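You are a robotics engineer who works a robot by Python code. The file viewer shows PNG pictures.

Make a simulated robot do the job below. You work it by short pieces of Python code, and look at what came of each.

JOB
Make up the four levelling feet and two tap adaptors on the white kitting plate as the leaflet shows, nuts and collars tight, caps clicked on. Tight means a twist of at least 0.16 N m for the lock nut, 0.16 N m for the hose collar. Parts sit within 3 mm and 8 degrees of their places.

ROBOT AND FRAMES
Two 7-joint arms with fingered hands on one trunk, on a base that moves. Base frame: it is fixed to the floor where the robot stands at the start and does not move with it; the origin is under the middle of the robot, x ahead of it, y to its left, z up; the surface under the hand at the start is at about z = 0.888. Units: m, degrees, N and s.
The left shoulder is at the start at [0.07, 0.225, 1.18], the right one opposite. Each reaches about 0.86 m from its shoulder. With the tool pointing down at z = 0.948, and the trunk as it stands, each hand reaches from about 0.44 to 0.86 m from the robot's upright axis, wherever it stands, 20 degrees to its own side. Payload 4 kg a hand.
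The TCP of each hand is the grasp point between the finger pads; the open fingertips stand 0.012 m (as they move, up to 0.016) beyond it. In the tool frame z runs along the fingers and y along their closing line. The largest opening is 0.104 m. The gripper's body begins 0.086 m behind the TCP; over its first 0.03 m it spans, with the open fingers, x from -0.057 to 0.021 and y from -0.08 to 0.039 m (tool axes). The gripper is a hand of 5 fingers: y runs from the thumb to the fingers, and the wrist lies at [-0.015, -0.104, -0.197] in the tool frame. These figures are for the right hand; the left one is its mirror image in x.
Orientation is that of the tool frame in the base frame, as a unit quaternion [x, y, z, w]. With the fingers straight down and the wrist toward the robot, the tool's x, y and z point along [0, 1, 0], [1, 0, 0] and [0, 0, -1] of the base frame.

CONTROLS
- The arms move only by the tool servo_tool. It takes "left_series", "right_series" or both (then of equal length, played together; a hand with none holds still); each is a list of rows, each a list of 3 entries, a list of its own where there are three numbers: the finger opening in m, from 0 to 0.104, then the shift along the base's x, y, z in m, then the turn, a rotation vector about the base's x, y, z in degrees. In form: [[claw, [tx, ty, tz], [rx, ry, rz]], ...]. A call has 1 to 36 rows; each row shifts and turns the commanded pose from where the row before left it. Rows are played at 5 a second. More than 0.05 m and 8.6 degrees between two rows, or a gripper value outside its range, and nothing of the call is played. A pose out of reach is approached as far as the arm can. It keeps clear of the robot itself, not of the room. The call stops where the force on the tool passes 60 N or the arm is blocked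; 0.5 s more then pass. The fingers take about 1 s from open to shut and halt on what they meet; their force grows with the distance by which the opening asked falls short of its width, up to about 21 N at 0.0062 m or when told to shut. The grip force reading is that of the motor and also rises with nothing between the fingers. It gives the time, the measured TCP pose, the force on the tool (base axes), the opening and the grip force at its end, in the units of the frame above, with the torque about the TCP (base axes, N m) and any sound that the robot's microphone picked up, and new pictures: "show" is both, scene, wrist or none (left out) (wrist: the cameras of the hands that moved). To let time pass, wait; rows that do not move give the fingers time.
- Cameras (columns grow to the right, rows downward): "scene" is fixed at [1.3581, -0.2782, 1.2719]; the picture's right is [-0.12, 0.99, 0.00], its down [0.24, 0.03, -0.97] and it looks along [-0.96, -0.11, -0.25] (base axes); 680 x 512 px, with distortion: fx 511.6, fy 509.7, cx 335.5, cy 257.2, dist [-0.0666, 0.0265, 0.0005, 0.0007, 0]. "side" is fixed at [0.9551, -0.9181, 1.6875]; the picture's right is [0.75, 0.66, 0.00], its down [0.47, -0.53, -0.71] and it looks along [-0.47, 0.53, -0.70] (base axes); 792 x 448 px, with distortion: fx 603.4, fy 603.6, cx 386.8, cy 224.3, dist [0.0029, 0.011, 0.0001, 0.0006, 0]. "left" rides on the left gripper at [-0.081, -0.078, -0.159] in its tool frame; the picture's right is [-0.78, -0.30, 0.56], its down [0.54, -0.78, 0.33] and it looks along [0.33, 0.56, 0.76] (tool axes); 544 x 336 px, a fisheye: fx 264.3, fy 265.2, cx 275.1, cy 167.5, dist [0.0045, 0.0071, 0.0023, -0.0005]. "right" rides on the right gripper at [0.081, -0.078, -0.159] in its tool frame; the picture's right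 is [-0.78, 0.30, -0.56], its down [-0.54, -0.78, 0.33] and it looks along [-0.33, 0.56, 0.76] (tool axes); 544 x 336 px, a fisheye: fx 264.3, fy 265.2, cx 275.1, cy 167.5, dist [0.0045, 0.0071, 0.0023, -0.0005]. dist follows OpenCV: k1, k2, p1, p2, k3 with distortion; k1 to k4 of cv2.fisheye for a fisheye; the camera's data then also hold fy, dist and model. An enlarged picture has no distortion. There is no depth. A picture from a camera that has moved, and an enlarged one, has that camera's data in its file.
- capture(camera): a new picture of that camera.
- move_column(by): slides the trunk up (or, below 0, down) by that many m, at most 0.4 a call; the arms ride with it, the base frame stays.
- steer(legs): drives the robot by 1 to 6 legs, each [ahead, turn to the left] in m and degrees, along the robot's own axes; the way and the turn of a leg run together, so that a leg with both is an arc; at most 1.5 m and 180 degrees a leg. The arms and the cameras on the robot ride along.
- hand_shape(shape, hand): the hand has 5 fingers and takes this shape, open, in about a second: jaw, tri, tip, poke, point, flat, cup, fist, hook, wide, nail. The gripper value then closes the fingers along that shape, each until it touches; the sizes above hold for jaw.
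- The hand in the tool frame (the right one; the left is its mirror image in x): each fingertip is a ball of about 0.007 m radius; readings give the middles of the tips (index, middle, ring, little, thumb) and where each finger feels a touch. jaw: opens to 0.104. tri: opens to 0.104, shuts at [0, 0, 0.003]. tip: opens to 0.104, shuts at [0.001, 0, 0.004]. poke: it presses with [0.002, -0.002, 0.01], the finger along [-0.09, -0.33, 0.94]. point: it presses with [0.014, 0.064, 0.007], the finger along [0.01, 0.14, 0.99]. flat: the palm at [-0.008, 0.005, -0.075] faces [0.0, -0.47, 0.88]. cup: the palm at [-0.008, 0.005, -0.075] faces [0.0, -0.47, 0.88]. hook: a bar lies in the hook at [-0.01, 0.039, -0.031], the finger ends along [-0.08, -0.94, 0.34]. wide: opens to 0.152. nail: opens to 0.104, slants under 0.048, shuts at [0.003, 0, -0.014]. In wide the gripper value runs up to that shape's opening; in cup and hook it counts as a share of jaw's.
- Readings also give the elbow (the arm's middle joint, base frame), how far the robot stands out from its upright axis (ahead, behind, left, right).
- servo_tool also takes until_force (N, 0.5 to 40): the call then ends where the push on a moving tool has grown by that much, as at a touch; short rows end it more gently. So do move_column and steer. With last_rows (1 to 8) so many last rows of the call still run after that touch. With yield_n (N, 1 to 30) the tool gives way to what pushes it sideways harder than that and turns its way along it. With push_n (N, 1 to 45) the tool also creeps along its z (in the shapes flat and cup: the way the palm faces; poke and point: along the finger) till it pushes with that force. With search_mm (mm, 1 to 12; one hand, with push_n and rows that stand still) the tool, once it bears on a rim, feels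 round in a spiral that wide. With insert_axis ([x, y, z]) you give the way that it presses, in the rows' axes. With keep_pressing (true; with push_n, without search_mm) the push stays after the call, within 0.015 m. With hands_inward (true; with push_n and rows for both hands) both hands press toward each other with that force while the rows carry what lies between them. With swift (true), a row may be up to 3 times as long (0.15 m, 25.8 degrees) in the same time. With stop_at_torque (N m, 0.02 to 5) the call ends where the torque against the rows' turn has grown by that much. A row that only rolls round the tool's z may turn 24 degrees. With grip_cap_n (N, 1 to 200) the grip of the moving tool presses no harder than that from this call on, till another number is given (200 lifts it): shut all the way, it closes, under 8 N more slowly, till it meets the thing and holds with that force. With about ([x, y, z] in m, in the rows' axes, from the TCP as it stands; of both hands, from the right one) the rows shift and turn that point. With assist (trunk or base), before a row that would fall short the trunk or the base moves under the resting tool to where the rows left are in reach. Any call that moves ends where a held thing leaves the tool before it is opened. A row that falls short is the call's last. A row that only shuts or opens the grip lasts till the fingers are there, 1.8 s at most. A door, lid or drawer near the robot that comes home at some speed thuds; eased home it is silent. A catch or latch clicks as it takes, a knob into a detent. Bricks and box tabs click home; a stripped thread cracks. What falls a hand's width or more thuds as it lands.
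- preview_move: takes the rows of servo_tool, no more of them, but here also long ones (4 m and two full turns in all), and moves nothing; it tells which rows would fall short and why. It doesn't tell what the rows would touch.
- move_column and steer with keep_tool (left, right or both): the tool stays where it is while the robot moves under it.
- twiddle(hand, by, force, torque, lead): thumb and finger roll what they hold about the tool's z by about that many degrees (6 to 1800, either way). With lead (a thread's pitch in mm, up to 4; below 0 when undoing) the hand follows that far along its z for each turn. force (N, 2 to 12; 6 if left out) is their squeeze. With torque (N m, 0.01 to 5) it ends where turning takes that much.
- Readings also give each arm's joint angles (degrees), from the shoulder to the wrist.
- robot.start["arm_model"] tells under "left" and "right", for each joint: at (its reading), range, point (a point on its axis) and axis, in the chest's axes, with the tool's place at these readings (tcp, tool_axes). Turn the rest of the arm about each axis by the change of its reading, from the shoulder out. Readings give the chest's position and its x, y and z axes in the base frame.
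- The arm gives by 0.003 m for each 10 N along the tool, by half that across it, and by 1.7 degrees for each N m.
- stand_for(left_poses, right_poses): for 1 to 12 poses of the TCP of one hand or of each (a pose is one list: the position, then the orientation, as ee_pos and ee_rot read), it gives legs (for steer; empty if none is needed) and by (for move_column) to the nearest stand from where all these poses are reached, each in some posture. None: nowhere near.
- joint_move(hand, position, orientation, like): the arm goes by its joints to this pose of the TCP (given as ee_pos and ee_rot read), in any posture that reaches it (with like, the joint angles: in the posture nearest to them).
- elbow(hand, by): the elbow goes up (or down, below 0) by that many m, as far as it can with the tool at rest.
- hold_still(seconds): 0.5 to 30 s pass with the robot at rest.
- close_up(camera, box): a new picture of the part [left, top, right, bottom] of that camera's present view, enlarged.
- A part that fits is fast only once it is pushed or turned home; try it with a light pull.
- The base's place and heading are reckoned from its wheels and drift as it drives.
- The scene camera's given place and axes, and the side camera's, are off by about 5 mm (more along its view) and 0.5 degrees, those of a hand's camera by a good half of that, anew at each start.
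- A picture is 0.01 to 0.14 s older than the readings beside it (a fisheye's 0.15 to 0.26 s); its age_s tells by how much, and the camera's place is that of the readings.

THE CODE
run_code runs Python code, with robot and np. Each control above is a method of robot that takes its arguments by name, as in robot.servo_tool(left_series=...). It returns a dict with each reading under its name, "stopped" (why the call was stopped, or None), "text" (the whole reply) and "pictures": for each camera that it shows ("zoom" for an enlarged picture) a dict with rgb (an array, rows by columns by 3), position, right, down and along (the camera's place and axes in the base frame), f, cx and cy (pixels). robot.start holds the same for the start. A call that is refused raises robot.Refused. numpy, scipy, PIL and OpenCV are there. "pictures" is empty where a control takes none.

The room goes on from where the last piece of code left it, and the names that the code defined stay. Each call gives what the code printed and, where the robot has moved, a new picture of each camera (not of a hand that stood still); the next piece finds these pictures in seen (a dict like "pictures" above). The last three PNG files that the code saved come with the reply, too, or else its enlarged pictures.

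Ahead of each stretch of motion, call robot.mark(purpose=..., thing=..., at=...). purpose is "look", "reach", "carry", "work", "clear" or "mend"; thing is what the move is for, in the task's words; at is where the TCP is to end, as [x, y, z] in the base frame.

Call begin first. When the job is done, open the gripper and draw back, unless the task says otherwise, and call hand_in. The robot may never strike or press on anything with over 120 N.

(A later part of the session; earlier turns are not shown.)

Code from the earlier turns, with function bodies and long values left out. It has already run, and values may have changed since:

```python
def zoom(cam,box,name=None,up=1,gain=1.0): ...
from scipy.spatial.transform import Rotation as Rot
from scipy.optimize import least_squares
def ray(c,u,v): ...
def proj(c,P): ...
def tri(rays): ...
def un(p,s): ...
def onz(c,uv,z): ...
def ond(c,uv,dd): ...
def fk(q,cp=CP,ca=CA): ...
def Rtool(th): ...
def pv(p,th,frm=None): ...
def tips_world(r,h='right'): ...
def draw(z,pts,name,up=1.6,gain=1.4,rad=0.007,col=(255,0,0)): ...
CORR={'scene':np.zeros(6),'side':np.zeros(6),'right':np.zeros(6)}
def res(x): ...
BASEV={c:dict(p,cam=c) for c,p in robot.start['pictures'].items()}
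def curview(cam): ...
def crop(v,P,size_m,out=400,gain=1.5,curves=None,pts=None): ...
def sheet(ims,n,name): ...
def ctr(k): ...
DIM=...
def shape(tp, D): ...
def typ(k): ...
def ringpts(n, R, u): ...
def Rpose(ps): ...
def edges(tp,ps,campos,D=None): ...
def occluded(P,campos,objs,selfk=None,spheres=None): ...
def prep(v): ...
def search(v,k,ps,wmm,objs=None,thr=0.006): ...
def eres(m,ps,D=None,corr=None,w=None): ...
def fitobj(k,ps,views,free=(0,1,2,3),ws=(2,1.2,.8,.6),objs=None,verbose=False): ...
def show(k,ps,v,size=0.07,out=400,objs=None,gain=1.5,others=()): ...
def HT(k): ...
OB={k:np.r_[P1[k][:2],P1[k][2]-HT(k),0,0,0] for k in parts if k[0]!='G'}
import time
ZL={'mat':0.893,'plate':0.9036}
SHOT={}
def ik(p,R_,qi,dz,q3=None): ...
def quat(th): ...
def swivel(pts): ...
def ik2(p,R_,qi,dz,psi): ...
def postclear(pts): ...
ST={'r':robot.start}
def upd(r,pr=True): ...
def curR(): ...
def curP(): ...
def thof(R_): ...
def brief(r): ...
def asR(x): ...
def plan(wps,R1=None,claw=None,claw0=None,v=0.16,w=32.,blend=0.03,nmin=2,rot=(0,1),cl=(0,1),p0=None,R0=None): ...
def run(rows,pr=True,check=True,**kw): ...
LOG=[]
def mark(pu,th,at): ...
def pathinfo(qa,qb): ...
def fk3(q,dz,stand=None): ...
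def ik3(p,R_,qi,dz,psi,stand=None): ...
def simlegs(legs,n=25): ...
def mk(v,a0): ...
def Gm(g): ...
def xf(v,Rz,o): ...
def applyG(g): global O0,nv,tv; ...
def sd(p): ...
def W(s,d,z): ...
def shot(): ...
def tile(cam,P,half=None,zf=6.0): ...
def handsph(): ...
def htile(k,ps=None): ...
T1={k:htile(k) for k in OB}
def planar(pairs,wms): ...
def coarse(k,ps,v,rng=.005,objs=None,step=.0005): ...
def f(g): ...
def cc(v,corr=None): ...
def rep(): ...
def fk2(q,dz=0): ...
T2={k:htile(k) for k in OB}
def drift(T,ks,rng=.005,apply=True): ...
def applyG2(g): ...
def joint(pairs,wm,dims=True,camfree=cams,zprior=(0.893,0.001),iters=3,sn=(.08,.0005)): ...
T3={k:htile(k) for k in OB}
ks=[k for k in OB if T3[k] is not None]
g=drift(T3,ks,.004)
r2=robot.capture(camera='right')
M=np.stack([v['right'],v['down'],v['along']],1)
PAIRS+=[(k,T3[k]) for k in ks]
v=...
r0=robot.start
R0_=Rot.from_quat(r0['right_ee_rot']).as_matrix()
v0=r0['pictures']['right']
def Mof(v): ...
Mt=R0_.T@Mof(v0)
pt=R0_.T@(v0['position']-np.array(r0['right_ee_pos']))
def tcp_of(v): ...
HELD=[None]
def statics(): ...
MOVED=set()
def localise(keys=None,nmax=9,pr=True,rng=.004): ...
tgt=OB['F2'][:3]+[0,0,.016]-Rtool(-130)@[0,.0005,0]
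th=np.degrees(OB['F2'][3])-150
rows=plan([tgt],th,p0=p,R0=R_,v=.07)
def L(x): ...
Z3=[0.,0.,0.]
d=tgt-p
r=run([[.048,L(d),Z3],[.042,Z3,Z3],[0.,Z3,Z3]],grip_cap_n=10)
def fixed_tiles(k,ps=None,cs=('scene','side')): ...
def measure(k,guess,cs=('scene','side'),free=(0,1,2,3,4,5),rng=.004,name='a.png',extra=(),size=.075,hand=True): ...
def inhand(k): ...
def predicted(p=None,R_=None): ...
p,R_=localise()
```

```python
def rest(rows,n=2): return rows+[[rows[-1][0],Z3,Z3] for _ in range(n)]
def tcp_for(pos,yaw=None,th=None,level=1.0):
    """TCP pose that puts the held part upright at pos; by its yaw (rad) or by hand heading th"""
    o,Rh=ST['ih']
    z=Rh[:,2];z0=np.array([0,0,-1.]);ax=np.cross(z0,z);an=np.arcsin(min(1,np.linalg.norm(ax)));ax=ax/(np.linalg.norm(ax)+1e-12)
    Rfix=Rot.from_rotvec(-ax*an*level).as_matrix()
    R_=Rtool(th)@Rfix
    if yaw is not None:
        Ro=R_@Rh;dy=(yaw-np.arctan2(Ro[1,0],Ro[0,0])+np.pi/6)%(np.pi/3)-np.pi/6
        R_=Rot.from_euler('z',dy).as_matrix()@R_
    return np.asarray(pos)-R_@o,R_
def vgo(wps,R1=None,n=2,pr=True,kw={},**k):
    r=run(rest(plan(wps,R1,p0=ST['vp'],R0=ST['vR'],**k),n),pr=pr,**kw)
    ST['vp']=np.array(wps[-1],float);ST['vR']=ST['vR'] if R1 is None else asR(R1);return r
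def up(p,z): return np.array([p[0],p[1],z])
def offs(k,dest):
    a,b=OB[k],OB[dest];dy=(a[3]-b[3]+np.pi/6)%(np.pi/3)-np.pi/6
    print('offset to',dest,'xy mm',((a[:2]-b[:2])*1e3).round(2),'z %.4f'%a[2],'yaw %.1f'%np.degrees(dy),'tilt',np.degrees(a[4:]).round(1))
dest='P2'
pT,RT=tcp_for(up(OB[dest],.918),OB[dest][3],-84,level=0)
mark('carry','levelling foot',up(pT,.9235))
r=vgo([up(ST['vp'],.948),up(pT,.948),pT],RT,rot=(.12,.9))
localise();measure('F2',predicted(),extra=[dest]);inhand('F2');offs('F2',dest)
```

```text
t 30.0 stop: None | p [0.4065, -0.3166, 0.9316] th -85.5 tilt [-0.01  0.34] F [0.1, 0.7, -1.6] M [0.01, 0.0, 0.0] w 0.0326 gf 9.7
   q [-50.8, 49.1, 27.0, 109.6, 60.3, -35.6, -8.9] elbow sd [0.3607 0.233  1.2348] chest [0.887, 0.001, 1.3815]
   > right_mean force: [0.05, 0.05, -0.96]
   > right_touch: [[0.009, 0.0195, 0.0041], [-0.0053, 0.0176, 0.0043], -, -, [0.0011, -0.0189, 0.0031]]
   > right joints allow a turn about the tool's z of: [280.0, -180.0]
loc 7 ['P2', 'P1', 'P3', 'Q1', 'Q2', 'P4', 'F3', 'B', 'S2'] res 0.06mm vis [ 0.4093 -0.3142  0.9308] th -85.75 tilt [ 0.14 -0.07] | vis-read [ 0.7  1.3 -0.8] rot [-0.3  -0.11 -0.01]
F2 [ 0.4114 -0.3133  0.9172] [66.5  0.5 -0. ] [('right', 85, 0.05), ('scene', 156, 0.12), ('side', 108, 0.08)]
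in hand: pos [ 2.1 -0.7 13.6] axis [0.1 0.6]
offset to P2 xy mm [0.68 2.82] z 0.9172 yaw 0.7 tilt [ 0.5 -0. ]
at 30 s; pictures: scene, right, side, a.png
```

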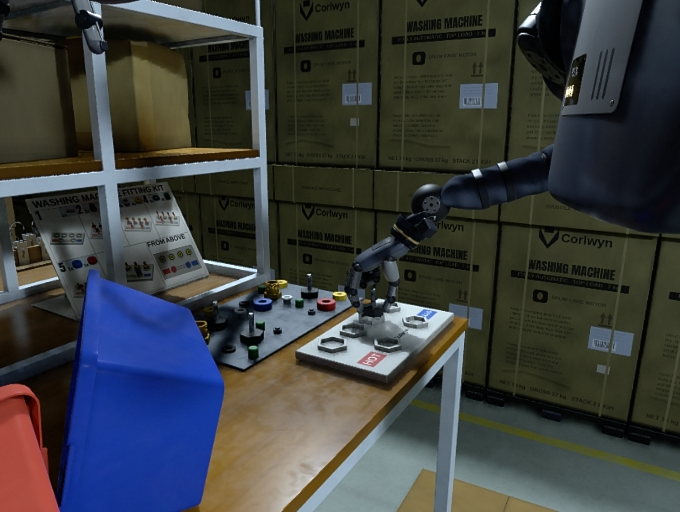

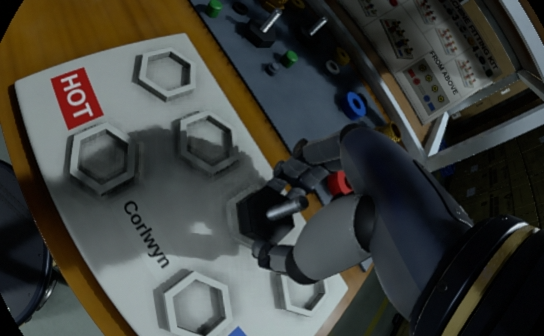

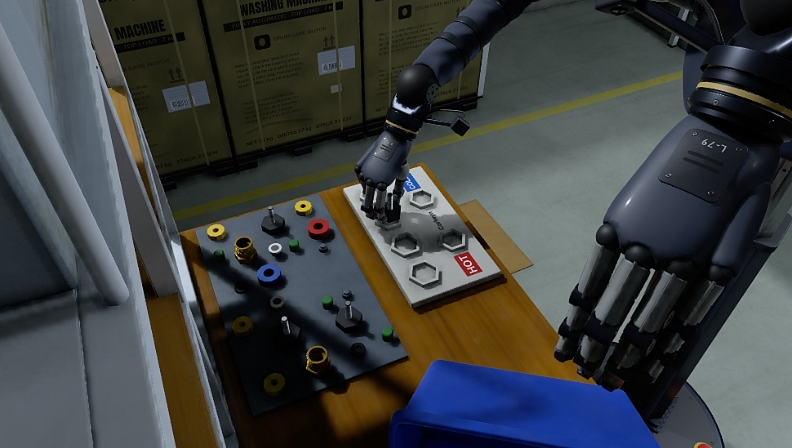

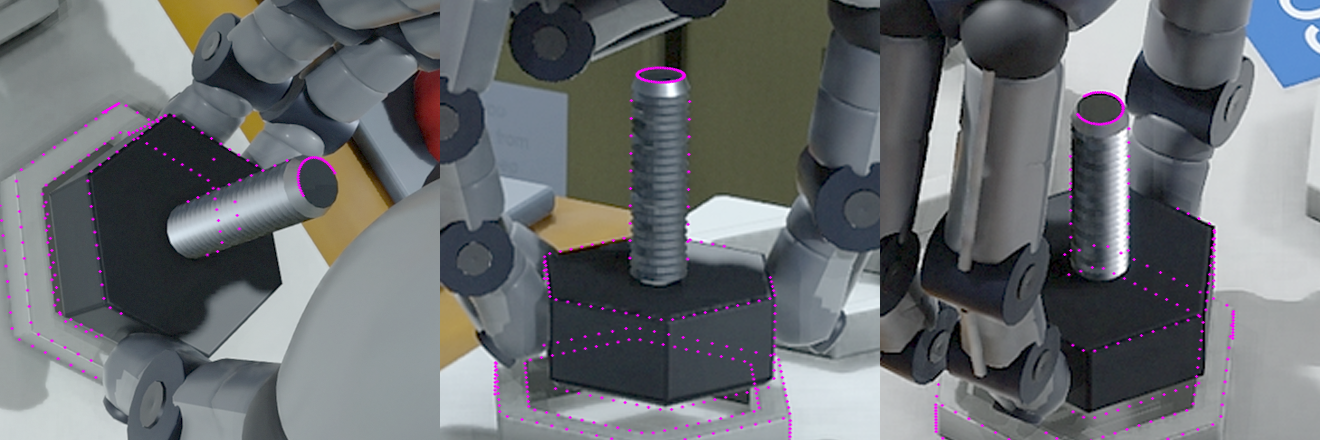

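```python
def correct(k,dest,z,yaw=True,lev=0.,n=2,claw=None,nrow=2,destxy=None):
    a,b=OB[k],OB[dest];xy=b[:2] if destxy is None else destxy
    dy=-((a[3]-b[3]+np.pi/6)%(np.pi/3)-np.pi/6) if yaw else 0.
    dR=Rot.from_rotvec([-a[4]*lev,-a[5]*lev,dy]);p1=np.r_[xy,z]+dR.apply(ST['vp']-a[:3]);d=p1-ST['vp']
    c=ST['claw'] if claw is None else claw
    rows=[[c,L(d/nrow),L(dR.as_rotvec(degrees=True)/nrow)] for _ in range(nrow)]
    return rows,p1,dR.as_matrix()@ST['vR']
rows,p1,R1=correct('F2',dest,.9145)
r=run(rest(rows));localise();print('move err',((ST['vp']-p1)*1e3).round(2));measure('F2',predicted(),extra=[dest],rng=.002);inhand('F2');offs('F2',dest)
```

```text
t 30.9 stop: None | p [0.407, -0.3194, 0.9292] th -86.1 tilt [-0.12  0.23] F [0.4, 0.4, -0.2] M [0.0, 0.02, 0.02] w 0.0326 gf 9.6
   q [-49.8, 48.9, 26.3, 109.3, 59.3, -35.8, -7.9] elbow sd [0.3597 0.2349 1.2316] chest [0.8871, 0.0008, 1.3815]
   > right_mean force: [-0.07, 0.52, -0.96]
   > right_touch: [[0.0097, 0.0185, 0.0045], [-0.0042, 0.0173, 0.0041], -, -, [0.0018, -0.0193, 0.004]]
   > right joints allow a turn about the tool's z of: [280.0, -180.0]
loc 8 ['P2', 'P1', 'P3', 'Q1', 'Q2', 'P4', 'F3', 'B', 'S2'] res 0.07mm vis [ 0.4101 -0.3166  0.929 ] th -86.20 tilt [ 0.08 -0.03] | vis-read [0.7 2.1 0.3] rot [-0.37 -0.04  0.03]
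move err [1.52 0.37 0.97]
F2 [ 0.4121 -0.316   0.9152] [66.   0.5  0. ] [('right', 87, 0.04), ('scene', 158, 0.15), ('side', 112, 0.07)]
in hand: pos [ 2.  -0.5 13.8] axis [0.1 0.5]
offset to P2 xy mm [1.42 0.2 ] z 0.9152 yaw 0.2 tilt [0.5 0. ]
at 31 s; pictures: scene, side, a.png
```

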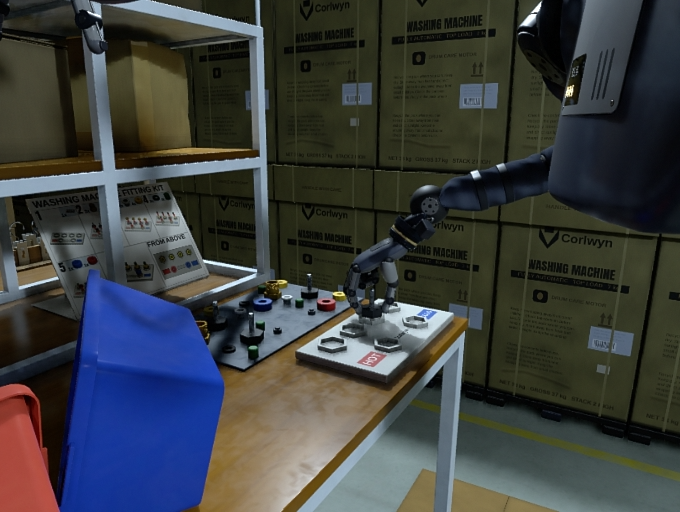

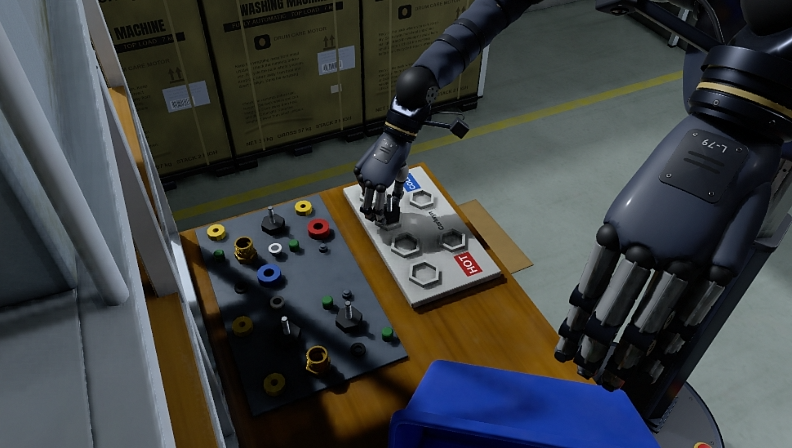

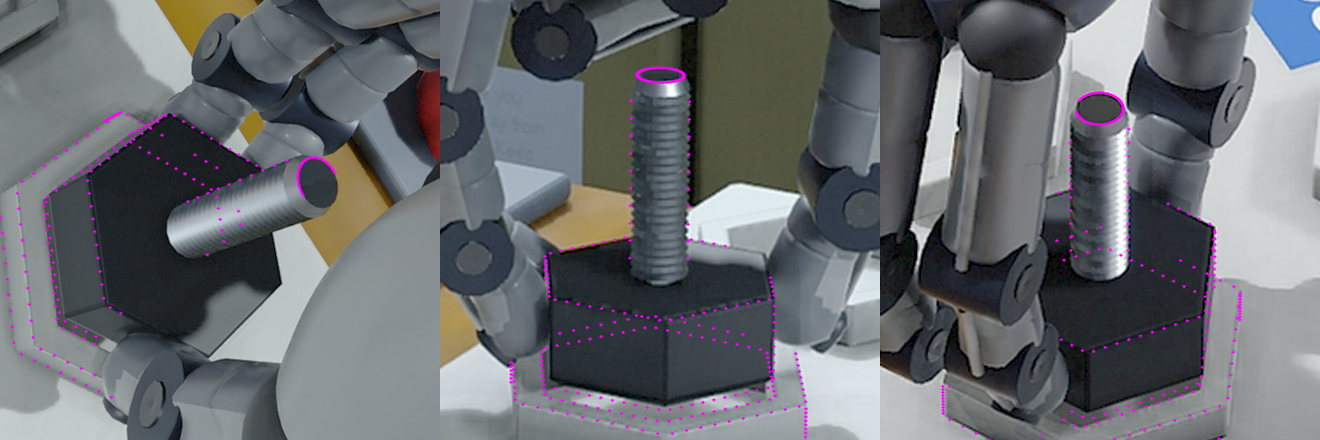

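```python
rows,p1,R1=correct('F2',dest,.9140,yaw=False)
pb=ST['vp'].copy()
r=run(rest(rows));localise();print('cmd',((p1-pb)*1e3).round(2),'move err',((ST['vp']-p1)*1e3).round(2));measure('F2',predicted(),extra=[dest],rng=.002);inhand('F2');offs('F2',dest)
```

```text
t 31.8 stop: None | p [0.4054, -0.3204, 0.9269] th -86.1 tilt [-0.12  0.23] F [0.6, 0.7, -0.1] M [0.0, 0.01, 0.02] w 0.0326 gf 10.0
   q [-49.7, 49.0, 26.1, 108.8, 59.6, -35.5, -8.3] elbow sd [0.3622 0.233  1.2326] chest [0.887, 0.0009, 1.3815]
   > right_mean force: [-0.2, 0.05, -0.61]
   > right_touch: [[0.0098, 0.0185, 0.0035], [-0.0047, 0.0179, 0.0042], -, -, [0.0014, -0.0187, 0.0032]]
   > right joints allow a turn about the tool's z of: [270.0, -180.0]
loc 9 ['P2', 'P1', 'P3', 'Q1', 'Q2', 'P4', 'F3', 'B', 'S2'] res 0.06mm vis [ 0.4081 -0.3167  0.927 ] th -86.28 tilt [ 0.13 -0.02] | vis-read [2.  2.1 0.1] rot [-0.3  -0.06 -0.04]
cmd [-1.42 -0.2  -1.23] move err [-0.6   0.07 -0.76]
F2 [ 0.4101 -0.3161  0.9134] [66.1  0.4  0. ] [('right', 87, 0.06), ('scene', 158, 0.12), ('side', 116, 0.08)]
in hand: pos [ 2.  -0.5 13.7] axis [0.2 0.4]
offset to P2 xy mm [-0.59  0.04] z 0.9134 yaw 0.3 tilt [0.4 0. ]
at 32 s; pictures: scene, side, a.png
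```

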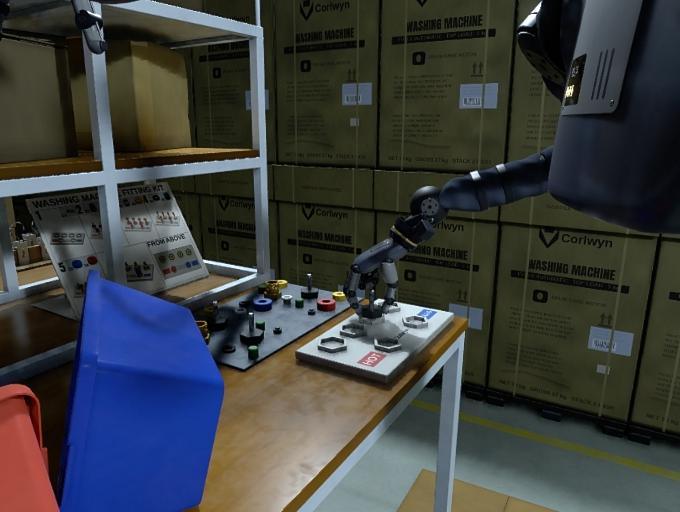

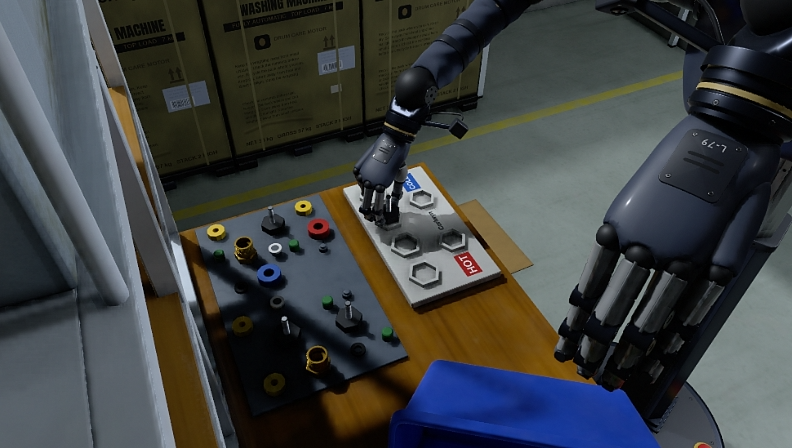

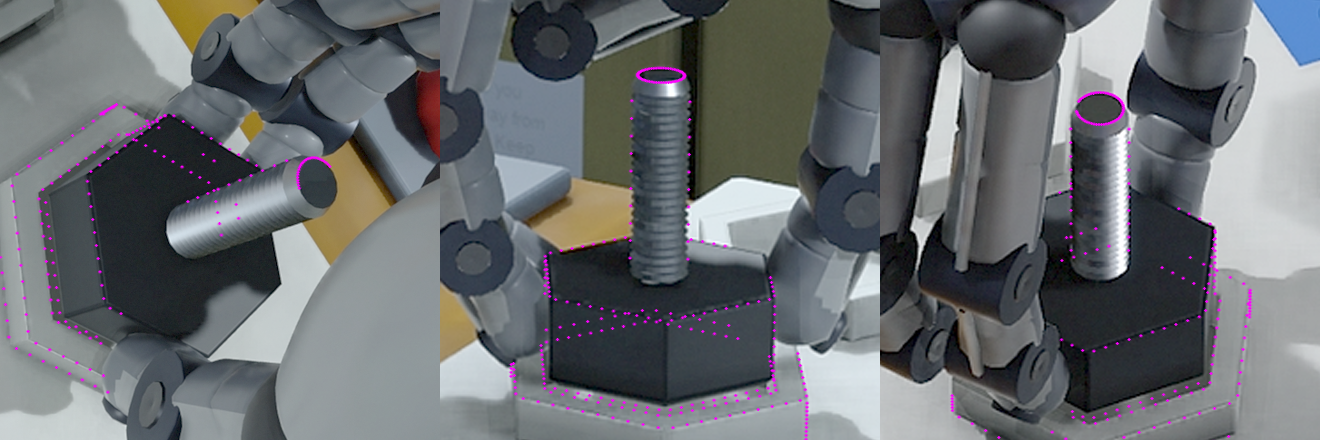

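```python
c=ST['claw']
r=run([[c,[.0004,0,-.0005],Z3]]+[[c,[0,0,-.0015],Z3]]*5,until_force=3)
time.sleep(.4)
localise();measure('F2',predicted(),extra=[dest],rng=.002);inhand('F2');offs('F2',dest)
```

```text
t 33.4 stop: stopped in row 5 (right hand): the force on the tool changed by as much as was asked; the commanded pose now lies on the row's line, as far along as the tool got | p [0.4069, -0.3198, 0.9262] th -86.1 tilt [-0.23  0.11] F [-1.2, 0.6, 1.6] M [-0.03, 0.01, -0.03] w 0.0316 gf 9.7
   q [-49.2, 48.9, 25.6, 108.6, 59.2, -35.4, -8.2] elbow sd [0.3594 0.2316 1.2306] chest [0.8873, 0.0012, 1.3815]
   > right_touch: [[0.0091, 0.0189, 0.0043], [-0.007, 0.0182, 0.0058], -, -, [-0.0003, -0.0194, 0.0019]]
   > right joints allow a turn about the tool's z of: [270.0, -180.0]
   > stopped in row 5 (right hand): the force on the tool changed by as much as was asked; the commanded pose now lies on the row's line, as far along as the tool got
loc 10 ['P2', 'P1', 'P3', 'Q1', 'Q2', 'P4', 'F3', 'B', 'S2'] res 0.06mm vis [ 0.4093 -0.3176  0.925 ] th -86.25 tilt [ 0.08 -0.15] | vis-read [ 1.   1.1 -0.4] rot [-0.39 -0.08 -0.05]
F2 [ 0.4109 -0.3171  0.9118] [68.2 -0.4  1.2] [('right', 84, 0.09), ('scene', 139, 0.14), ('side', 101, 0.21)]
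in hand: pos [ 1.6 -0.5 13.2] axis [ 1.3 -0.1]
offset to P2 xy mm [ 0.24 -0.95] z 0.9118 yaw 2.4 tilt [-0.4  1.2]
at 33 s; pictures: scene, side, a.png
```

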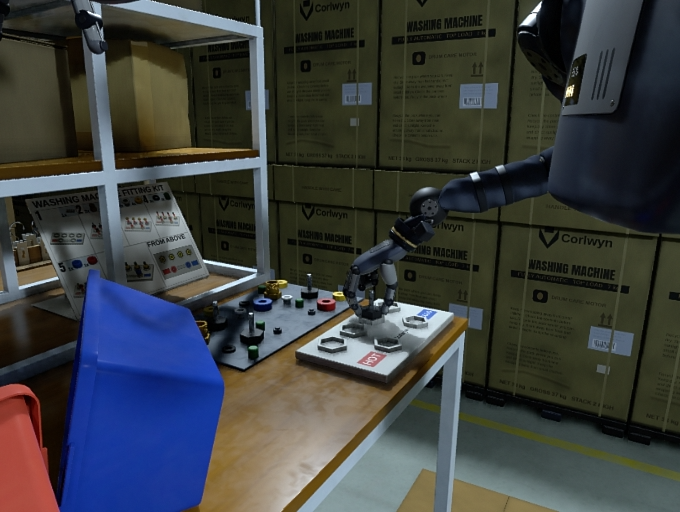

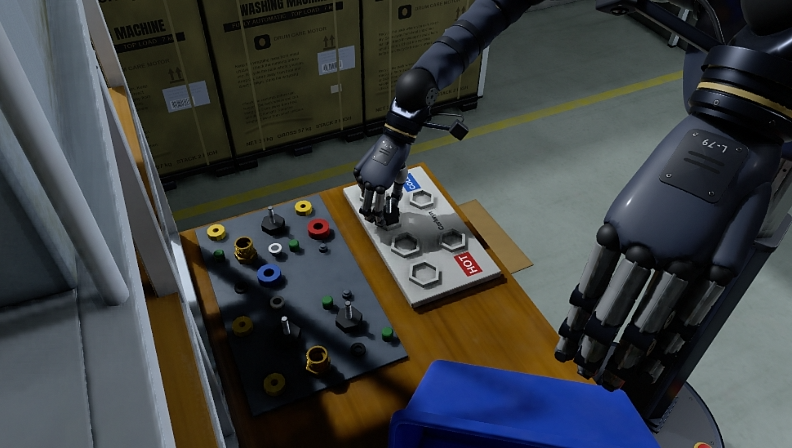

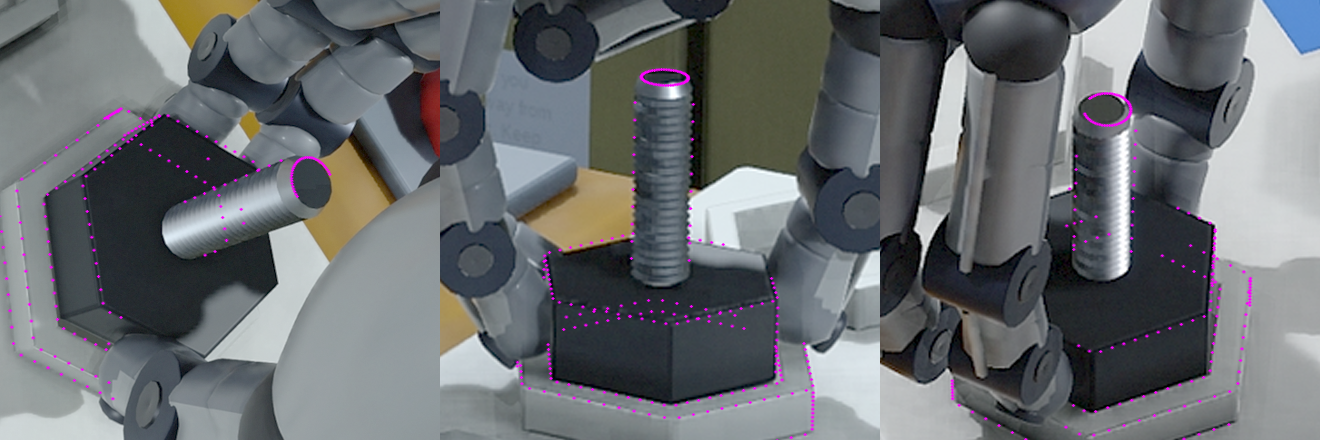

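```python
localise();measure('F2',OB['F2'],extra=[dest],rng=.002,name=None);inhand('F2');offs('F2',dest)
P=up(OB[dest],.915)
vs=[tile('right',P,half=45),tile('scene',P),tile('side',P)]
sheet([crop(v,P,.075,560,2.0) for v in vs],3,'a.png')
```

```text
loc 11 ['P2', 'P1', 'P3', 'Q1', 'Q2', 'P4', 'F3', 'B', 'S2'] res 0.06mm vis [ 0.4093 -0.3176  0.925 ] th -86.25 tilt [ 0.08 -0.15] | vis-read [ 1.   1.1 -0.4] rot [-0.39 -0.08 -0.05]
F2 [ 0.4108 -0.3171  0.9118] [68.4 -0.4  1.3] [('right', 85, 0.08), ('scene', 140, 0.14), ('side', 103, 0.26)]
in hand: pos [ 1.5 -0.4 13.2] axis [ 1.4 -0.1]
offset to P2 xy mm [ 0.12 -0.98] z 0.9118 yaw 2.6 tilt [-0.4  1.3]
at 33 s; pictures: a.png
```

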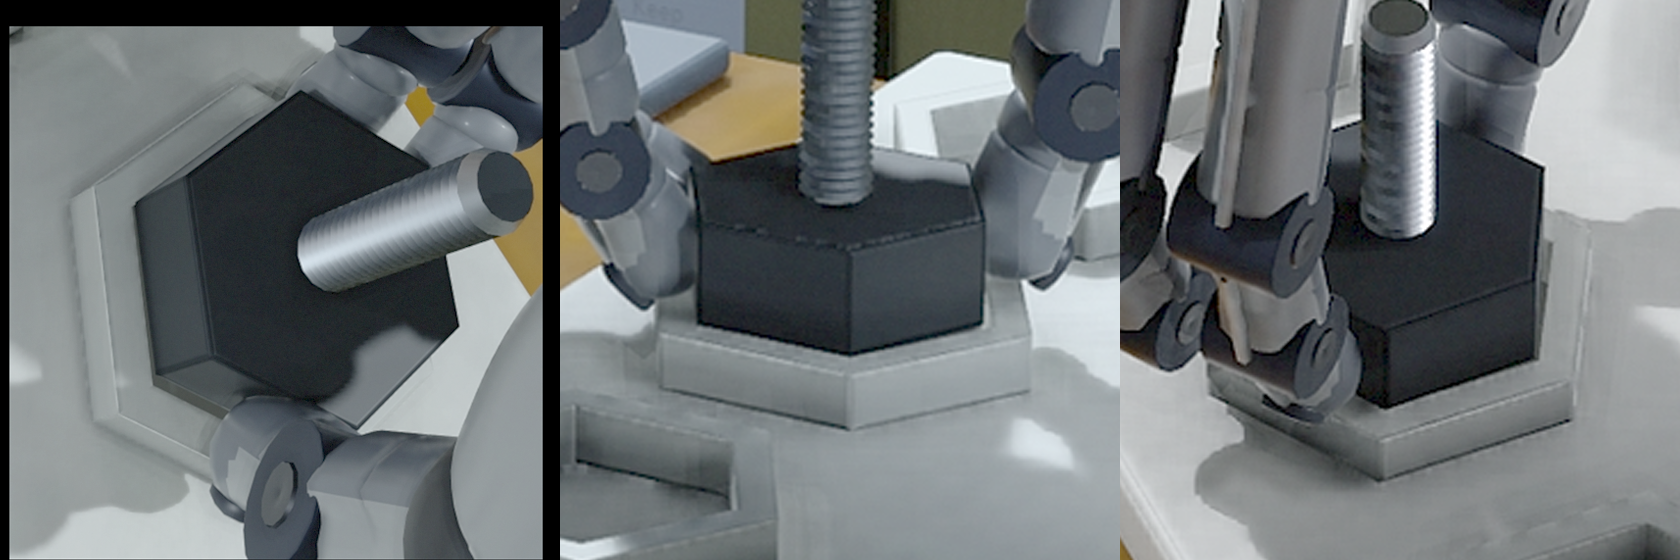

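```python
r=run(rest([[c,[-.0002,.0011,.0002],[0,0,-1.5]]],1)+[[c,[0,0,-.001],Z3]]*6,until_force=4)
localise();measure('F2',predicted(),extra=[dest],rng=.002);inhand('F2');offs('F2',dest)
```

```text
t 35.1 stop: stopped in row 6 (right hand): the force on the tool changed by as much as was asked; the commanded pose now lies on the row's line, as far along as the tool got | p [0.4078, -0.3183, 0.9243] th -87.8 tilt [-0.11 -0.35] F [0.0, -0.8, 2.1] M [-0.07, 0.0, 0.03] w 0.0317 gf 10.1
   q [-49.0, 47.1, 26.0, 109.4, 56.6, -35.8, -6.1] elbow sd [0.3655 0.24   1.2247] chest [0.8874, 0.0008, 1.3815]
   > right_touch: [[0.0088, 0.0201, 0.0056], [-0.0074, 0.0185, 0.006], -, -, [0.0014, -0.0179, 0.0032]]
   > right joints allow a turn about the tool's z of: [270.0, -190.0]
   > stopped in row 6 (right hand): the force on the tool changed by as much as was asked; the commanded pose now lies on the row's line, as far along as the tool got
loc 12 ['P2', 'P1', 'P3', 'Q1', 'Q2', 'P4', 'F3', 'B', 'S2'] res 0.06mm vis [ 0.4095 -0.3162  0.9253] th -88.01 tilt [-0.08 -0.62] | vis-read [ 1.3  1.5 -0.3] rot [-0.34 -0.07 -0.06]
F2 [ 0.4115 -0.3162  0.9115] [64.5 -0.1 -0.1] [('right', 77, 0.05), ('scene', 139, 0.12), ('side', 96, 0.08)]
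in hand: pos [ 2.  -0.1 13.9] axis [-0.2  0.5]
offset to P2 xy mm [ 0.79 -0.08] z 0.9115 yaw -1.3 tilt [-0.1 -0.1]
at 35 s; pictures: scene, side, a.png
```

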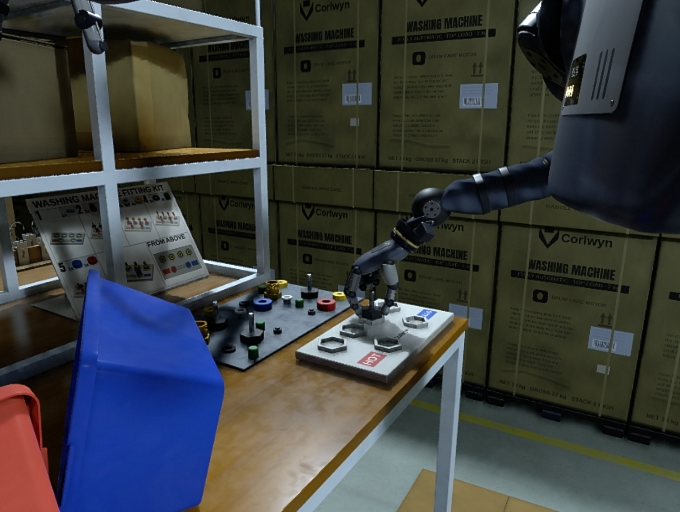

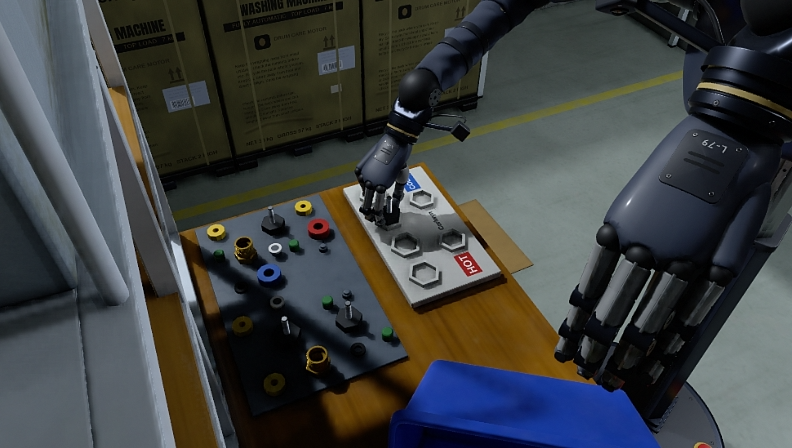

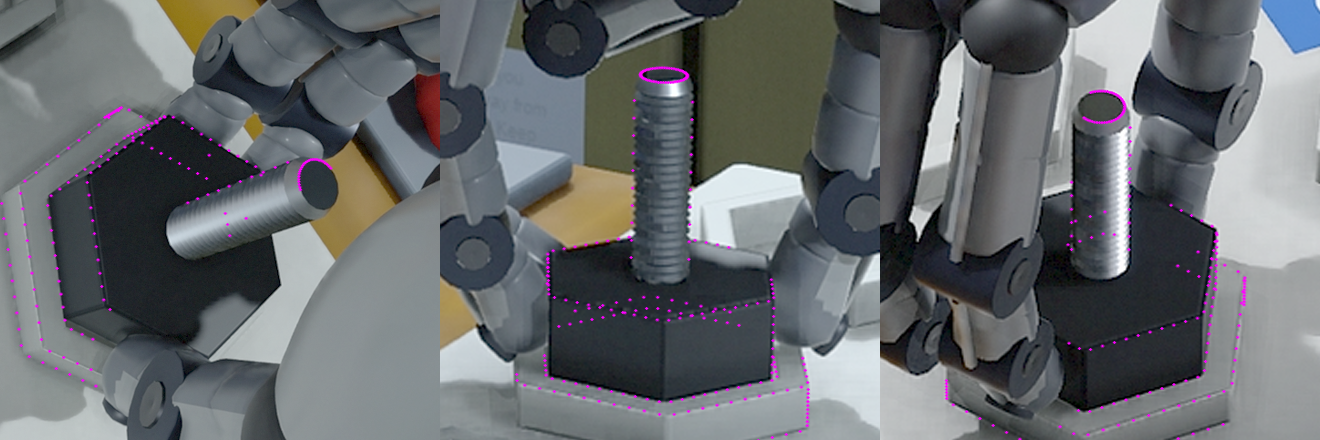

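```python
mark('clear','levelling foot',up(ST['vp'],.985))
ST['claw']=.052
r=run([[.040,[0,0,.0005],Z3],[.048,[0,0,.0005],Z3],[.052,[0,0,.001],Z3]]+rest(plan([up(ST['vp'],.982)],p0=ST['vp'],R0=ST['vR'],v=.14)))
HELD[0]=None
localise();g=OB['F2'].copy();g[2]=ZL['plate'];measure('F2',g,extra=[dest],rng=.004);offs('F2',dest)
```

```text
t 38.0 stop: None | p [0.4068, -0.3169, 0.9834] th -87.9 tilt [0.22 0.35] F [0.0, -0.6, 0.0] M [0.02, 0.03, 0.01] w 0.0518 gf 0.1
   q [-50.7, 44.8, 37.1, 117.0, 60.2, -47.4, -6.9] elbow sd [0.3659 0.2554 1.2271] chest [0.887, 0.0009, 1.3812]
   > right_mean force: [-0.16, -0.05, -0.2]
   > right joints allow a turn about the tool's z of: [280.0, -190.0]
loc 13 ['P2', 'P3', 'P1', 'Q1', 'Q2', 'P4', 'F3', 'B', 'S2'] res 0.06mm vis [ 0.4097 -0.3158  0.9839] th -88.06 tilt [ 0.38 -0.03] | vis-read [ 0.7  1.6 -0.2] rot [-0.31 -0.08 -0.1 ]
F2 [ 0.4104 -0.3163  0.905 ] [65.2  0.  -0.1] [('right', 137, 0.04), ('scene', 145, 0.07), ('side', 145, 0.05)]
offset to P2 xy mm [-0.26 -0.09] z 0.9050 yaw -0.6 tilt [ 0.  -0.1]
at 38 s; pictures: scene, right, side, a.png
```

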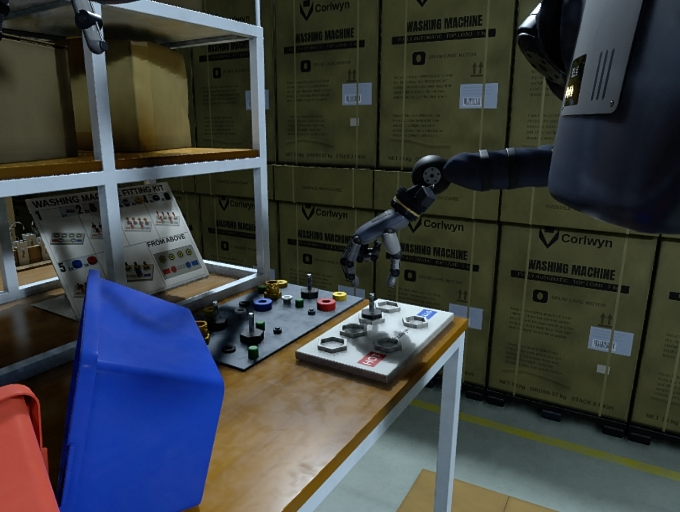

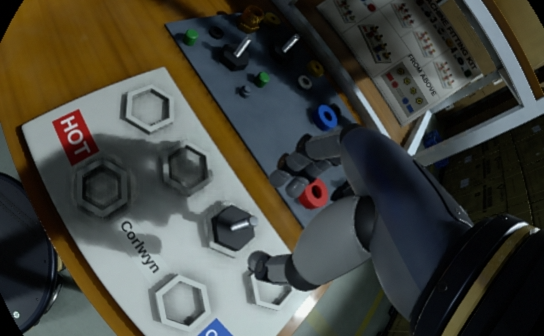

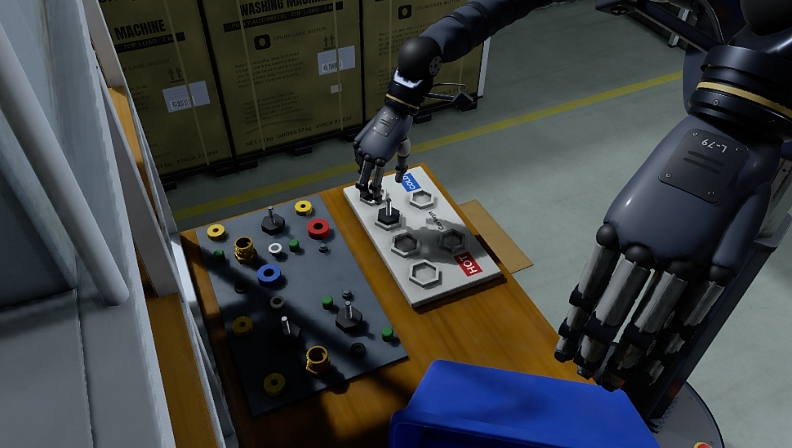

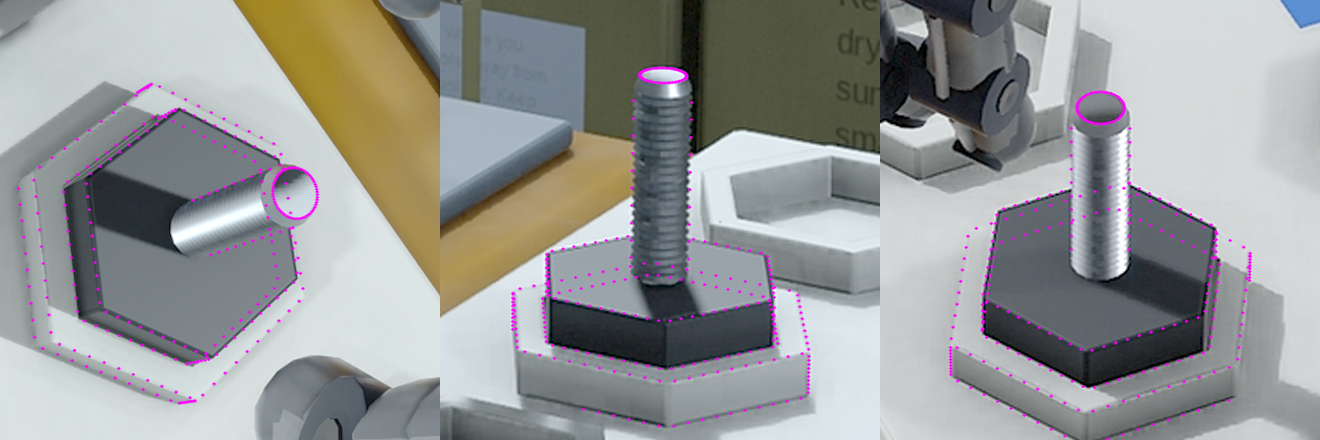

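```python
MOVED.discard('F2')
def update_HE(e=(0,0,0),rv_tool=(0,0,0)):
    """true TCP = vis TCP - R e ; true R = vis R * exp(-rv)"""
    Mt2=Mt@Rot.from_rotvec(CORR['right'][:3]).as_matrix();pt2=pt+Mt@CORR['right'][3:]+np.array(e)
    Q=Rot.from_rotvec(np.radians(rv_tool)).as_matrix();Mt3=Q@Mt2;pt3=Q@pt2
    CORR['right']=np.r_[Rot.from_matrix(Mt.T@Mt3).as_rotvec(),Mt.T@(pt3-pt)]
update_HE((.0037,.0003,0),(-.31,0,0));print(np.degrees(CORR['right'][:3]),CORR['right'][3:]*1e3)
applyG(np.array([.0015,-.0025,0]))
HIST=[]
_loc=localise
def localise(*a,**k):
    p,R_=_loc(*a,**k);HIST.append((p.copy(),R_.copy(),curP(),curR()));return p,R_
localise()
# finer finger model for occlusion and clearance
def handsph(T=None,p=None,R_=None):
    r=ST['r'];R_=ST['vR'] if R_ is None else R_;p=ST['vp'] if p is None else p;T=np.array(r['right_fingertips']) if T is None else T;S=[]
    base=np.array([[.012,.022,-.085],[-.011,.025,-.088],[-.03,.022,-.085],[-.048,.017,-.08],[.004,-.028,-.075]])
    for i in range(5):
        mid=(T[i]+base[i])/2+([0,.012,0] if i<4 else [0,-.008,0])
        for u in np.linspace(0,1,14):
            S.append((p+R_@((1-u)**2*T[i]+2*u*(1-u)*(mid*2-(T[i]+base[i])/2)+u*u*base[i]),(.008+.003*min(1,u*3))+(.012*max(0,u-.5) if i==4 else 0)))
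    for z_,y_ in[(-.105,0),(-.12,-.02),(-.14,-.04),(-.16,-.07)]: S.append((p+R_@np.array([-.015,y_,z_]),.035))
    return S
_run=run
def run(rows,**kw):
    r=_run(rows,**kw);ST['vp0']=ST['vp'].copy();ST['vR0']=ST['vR'].copy();ST['vp'],ST['vR']=curP(),curR();return r
def vgo(wps,R1=None,n=2,pr=True,kw={},pre=[],**k):
    return run(pre+rest(plan(wps,R1,p0=ST['vp']+sum([np.array(x[1]) for x in pre],np.zeros(3)),R0=ST['vR'],claw0=pre[-1][0] if pre else None,**k),n),pr=pr,**kw)
def clearance(k,p,th,w,fingers='tri',skip=()):
    T=np.array([[.009,w/2+.007,.0035],[-.009,w/2+.007,.0035],[-.025,-.007,-.055],[-.036,-.008,-.06],[0,-w/2-.007,.003]])
    if fingers!='tri': T[0,0]=.001;T[1]=[-.012,-.005,-.05]
    S=handsph(T,p,Rtool(th));out=[]
    ob=dict(OB,G1=np.r_[W(.535,-.2554,.893),0,0,0],G2=np.r_[W(.649,-.2553,.893),0,0,0])
    for kk,ps in ob.items():
        if kk==k or kk in skip: continue
        pr=[(0,.008,0,.012)] if kk[0]=='G' else shape(typ(kk),DIM)[0];m=1
        for n,R,zl,zh,*_ in pr:
            for c_,r_ in S: m=min(m,np.hypot(max(np.linalg.norm(c_[:2]-ps[:2])-R,0),max(c_[2]-ps[2]-zh,0))-r_)
        out.append((round(m*1e3,1),kk))
    for nm,s0,s1,zt in[('post',.378,.402,2),('midpost',.79,.817,2),('rail',.378,1.5,.911)]:
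        out.append((round(min(np.linalg.norm([max(s0-q[0],q[0]-s1,0),max(q[1]+.483,0),max(q[2]-zt,0)])-r_ for q,r_ in[(sd(c_),r_) for c_,r_ in S])*1e3,1),nm))
    return sorted(out)[:3]
for k,th,h,w in [('A1',-120,.031,.046),('A1',-110,.031,.046),('A2',-100,.031,.046),('F1',-85,.017,.052),('F1',-145,.017,.052),('F3',-92.5,.017,.052),('F4',-86.5,.017,.052),('F4',-146.5,.017,.052)]:
    print(k,th,[(float(a),b) for a,b in clearance(k,OB[k][:3]+[0,0,h],th,w)])
```

```text
[ 0.2262 -0.0751  0.1655] [-3.6116 -1.3018 -1.0039]
loc 14 ['F2', 'P2', 'P3', 'P1', 'Q1', 'Q2', 'P4', 'R', 'F3'] res 0.06mm vis [ 0.4074 -0.3181  0.9838] th -88.07 tilt [0.37 0.24] | vis-read [-1.5 -0.6 -0.3] rot [-0.04 -0.07 -0.11]
A1 -120 [(5.9, 'C2'), (8.2, 'S1'), (35.4, 'B')]
A1 -110 [(6.1, 'C2'), (10.2, 'S1'), (31.7, 'F1')]
A2 -100 [(18.5, 'N4'), (25.9, 'W2'), (38.2, 'F3')]
F1 -85 [(11.9, 'N1'), (16.0, 'A1'), (20.9, 'S1')]
F1 -145 [(20.8, 'R'), (29.4, 'N1'), (31.4, 'C1')]
F3 -92.5 [(20.7, 'W2'), (26.0, 'G2'), (26.2, 'A2')]
F4 -86.5 [(26.8, 'N4'), (33.2, 'C3'), (35.7, 'S2')]
F4 -146.5 [(16.1, 'N3'), (23.2, 'A2'), (28.0, 'S2')]
at 38 s; pictures: 361_zoom.png, 362_zoom.png, 363_zoom.png
```

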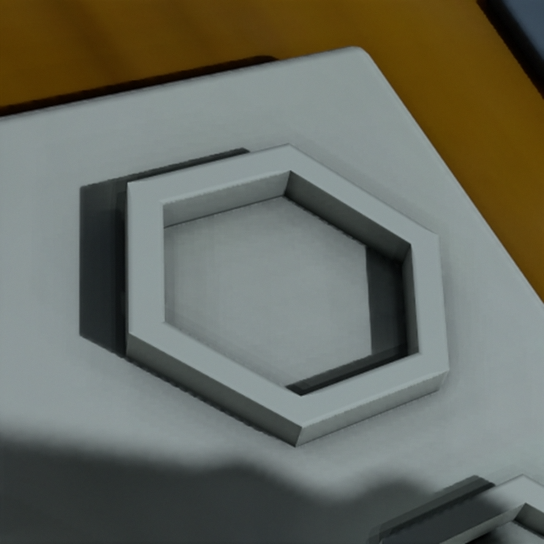

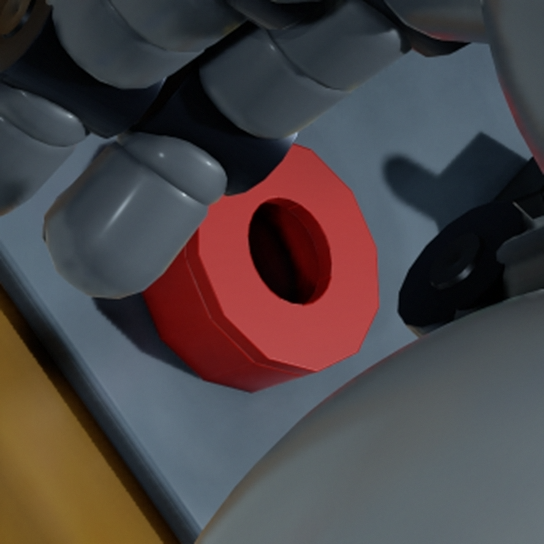

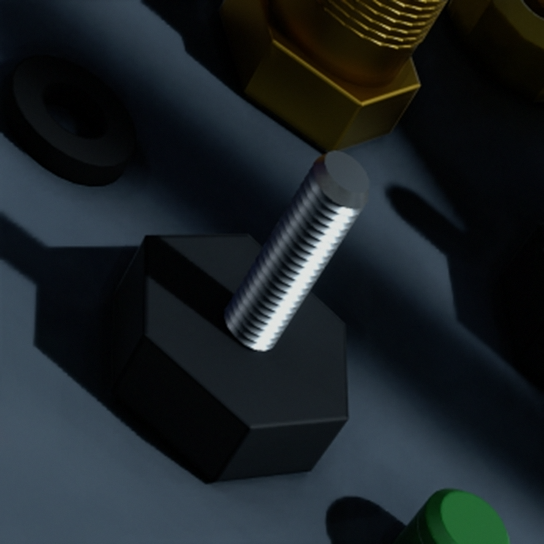

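```python
NAME={'F':'levelling foot','A':'tap adaptor','N':'lock nut','K':'hose collar','C':'cap','S':'strainer','W':'washer'}
def brief(r):
    R_=Rot.from_quat(r['right_ee_rot']).as_matrix()
    print('t',r['clock'],'| p',r['right_ee_pos'],'th %.1f'%thof(R_),'F',r.get('right_mean force',r['right_ft_force']),'M',r['right_moment'],'w',r['right_grip_width'],'gf',r['right_finger_force'],'q',np.round(r['right_joint angles']).astype(int).tolist(),'chest z',r['chest position'][2])
    known=('clock','left_','right_ee','right_ft','right_moment','right_grip','right_finger_f','right_shape','right_fingertips','right_joint','right_elbow','trunk','robot x','stands','chest','right_mean','right joints')
    for l in r['text'].split('\n'):
        if not l.startswith(known): print('   >',l)
def approach(k,th,w,h,hover,zc=None,pre=[],off=(0,0,0),**kw):
    tgt=OB[k][:3]+[0,0,h]-Rtool(th)@np.array(off);mark('reach',NAME[typ(k)],tgt)
    p0=ST['vp']+sum([np.array(x[1]) for x in pre],np.zeros(3));zc=max(p0[2],tgt[2]+hover) if zc is None else zc
    wps=([up(p0,zc)] if zc>p0[2]+.002 else [])+([up(tgt,max(zc-.01,tgt[2]+hover+.008))])+[tgt+[0,0,hover]]
    vgo(wps,th,claw=w,rot=(.1,.85),cl=(.1,.8),pre=pre,**kw);localise();print('hover err',((ST['vp']-tgt-[0,0,hover])*1e3).round(1));ST['tgt']=tgt;ST['th']=th
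def grasp(k,cap=10,wc=None):
    rows=plan([ST['tgt']],ST['th'],p0=ST['vp'],R0=ST['vR'],v=.07,nmin=3)
    run(rest(rows,1)+([[wc,Z3,Z3]] if wc else [])+[[0.,Z3,Z3]],grip_cap_n=cap);print(ST['r']['right_fingertips'])
    HELD[0]=k;MOVED.add(k);localise();print('grasp err',((ST['vp']-ST['tgt'])*1e3).round(1));measure(k,OB[k],rng=.003);inhand(k)
approach('A1',-116,.046,.033,.021)
grasp('A1')
T_=np.array(ST['r']['right_fingertips'])[[0,1,4],:2]
s=least_squares(lambda x:np.linalg.norm(T_-x[:2],axis=1)-x[2],[0,0,.02]);print('centre by tips',s.x*1e3)
```

```text
t 41.2 | p [0.276, -0.5448, 0.9465] th -115.5 F [-0.2, -0.18, -0.2] M [0.05, 0.0, 0.02] w 0.0462 gf 0.2 q [16, 49, -3, 63, 41, -50, 11] chest z 1.3812
loc 15 ['A1', 'S1', 'B', 'F1', 'C2', 'W1', 'C1', 'S2', 'N3'] res 0.05mm vis [ 0.2759 -0.5447  0.9473] th -115.76 tilt [-0.32  0.18] | vis-read [-2.1 -0.1 -0.8] rot [ 0.07 -0.15  0.1 ]
hover err [-2.5  0.8  0.2]
t 43.9 | p [0.2801, -0.5451, 0.9264] th -116.1 F [-0.22, -0.1, -0.02] M [-0.02, 0.0, 0.01] w 0.0219 gf 7.9 q [17, 47, -4, 60, 40, -47, 10] chest z 1.3812
   > right_touch: [[0.0053, 0.0131, 0.0046], [-0.0062, 0.0135, 0.0038], -, -, [0.0004, -0.0144, 0.0029]]
[[0.0086, 0.0169, 0.0044], [-0.0085, 0.018, 0.004], [-0.0258, -0.0074, -0.0593], [-0.0363, -0.0074, -0.0662], [-0.0001, -0.02, 0.0035]]
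loc 16 ['S1', 'B', 'F1', 'W1', 'S2', 'C1', 'N3', 'F4', 'N4'] res 0.06mm vis [ 0.2786 -0.5461  0.926 ] th -116.26 tilt [ 0.09 -0.22] | vis-read [-1.5 -0.9 -0.2] rot [0.01 0.02 0.1 ]
grasp err [ 0.2 -0.6 -0.1]
A1 [ 0.2783 -0.5451  0.893 ] [-12.9   0.1  -0.2] [('right', 154, 0.08), ('scene', 162, 0.14), ('side', 179, 0.09)]
in hand: pos [-0.8 -0.9 33. ] axis [0.  0.3]
centre by tips [-1.0912 -0.2907 19.7342]
at 44 s; pictures: scene, right, side, a.png
```

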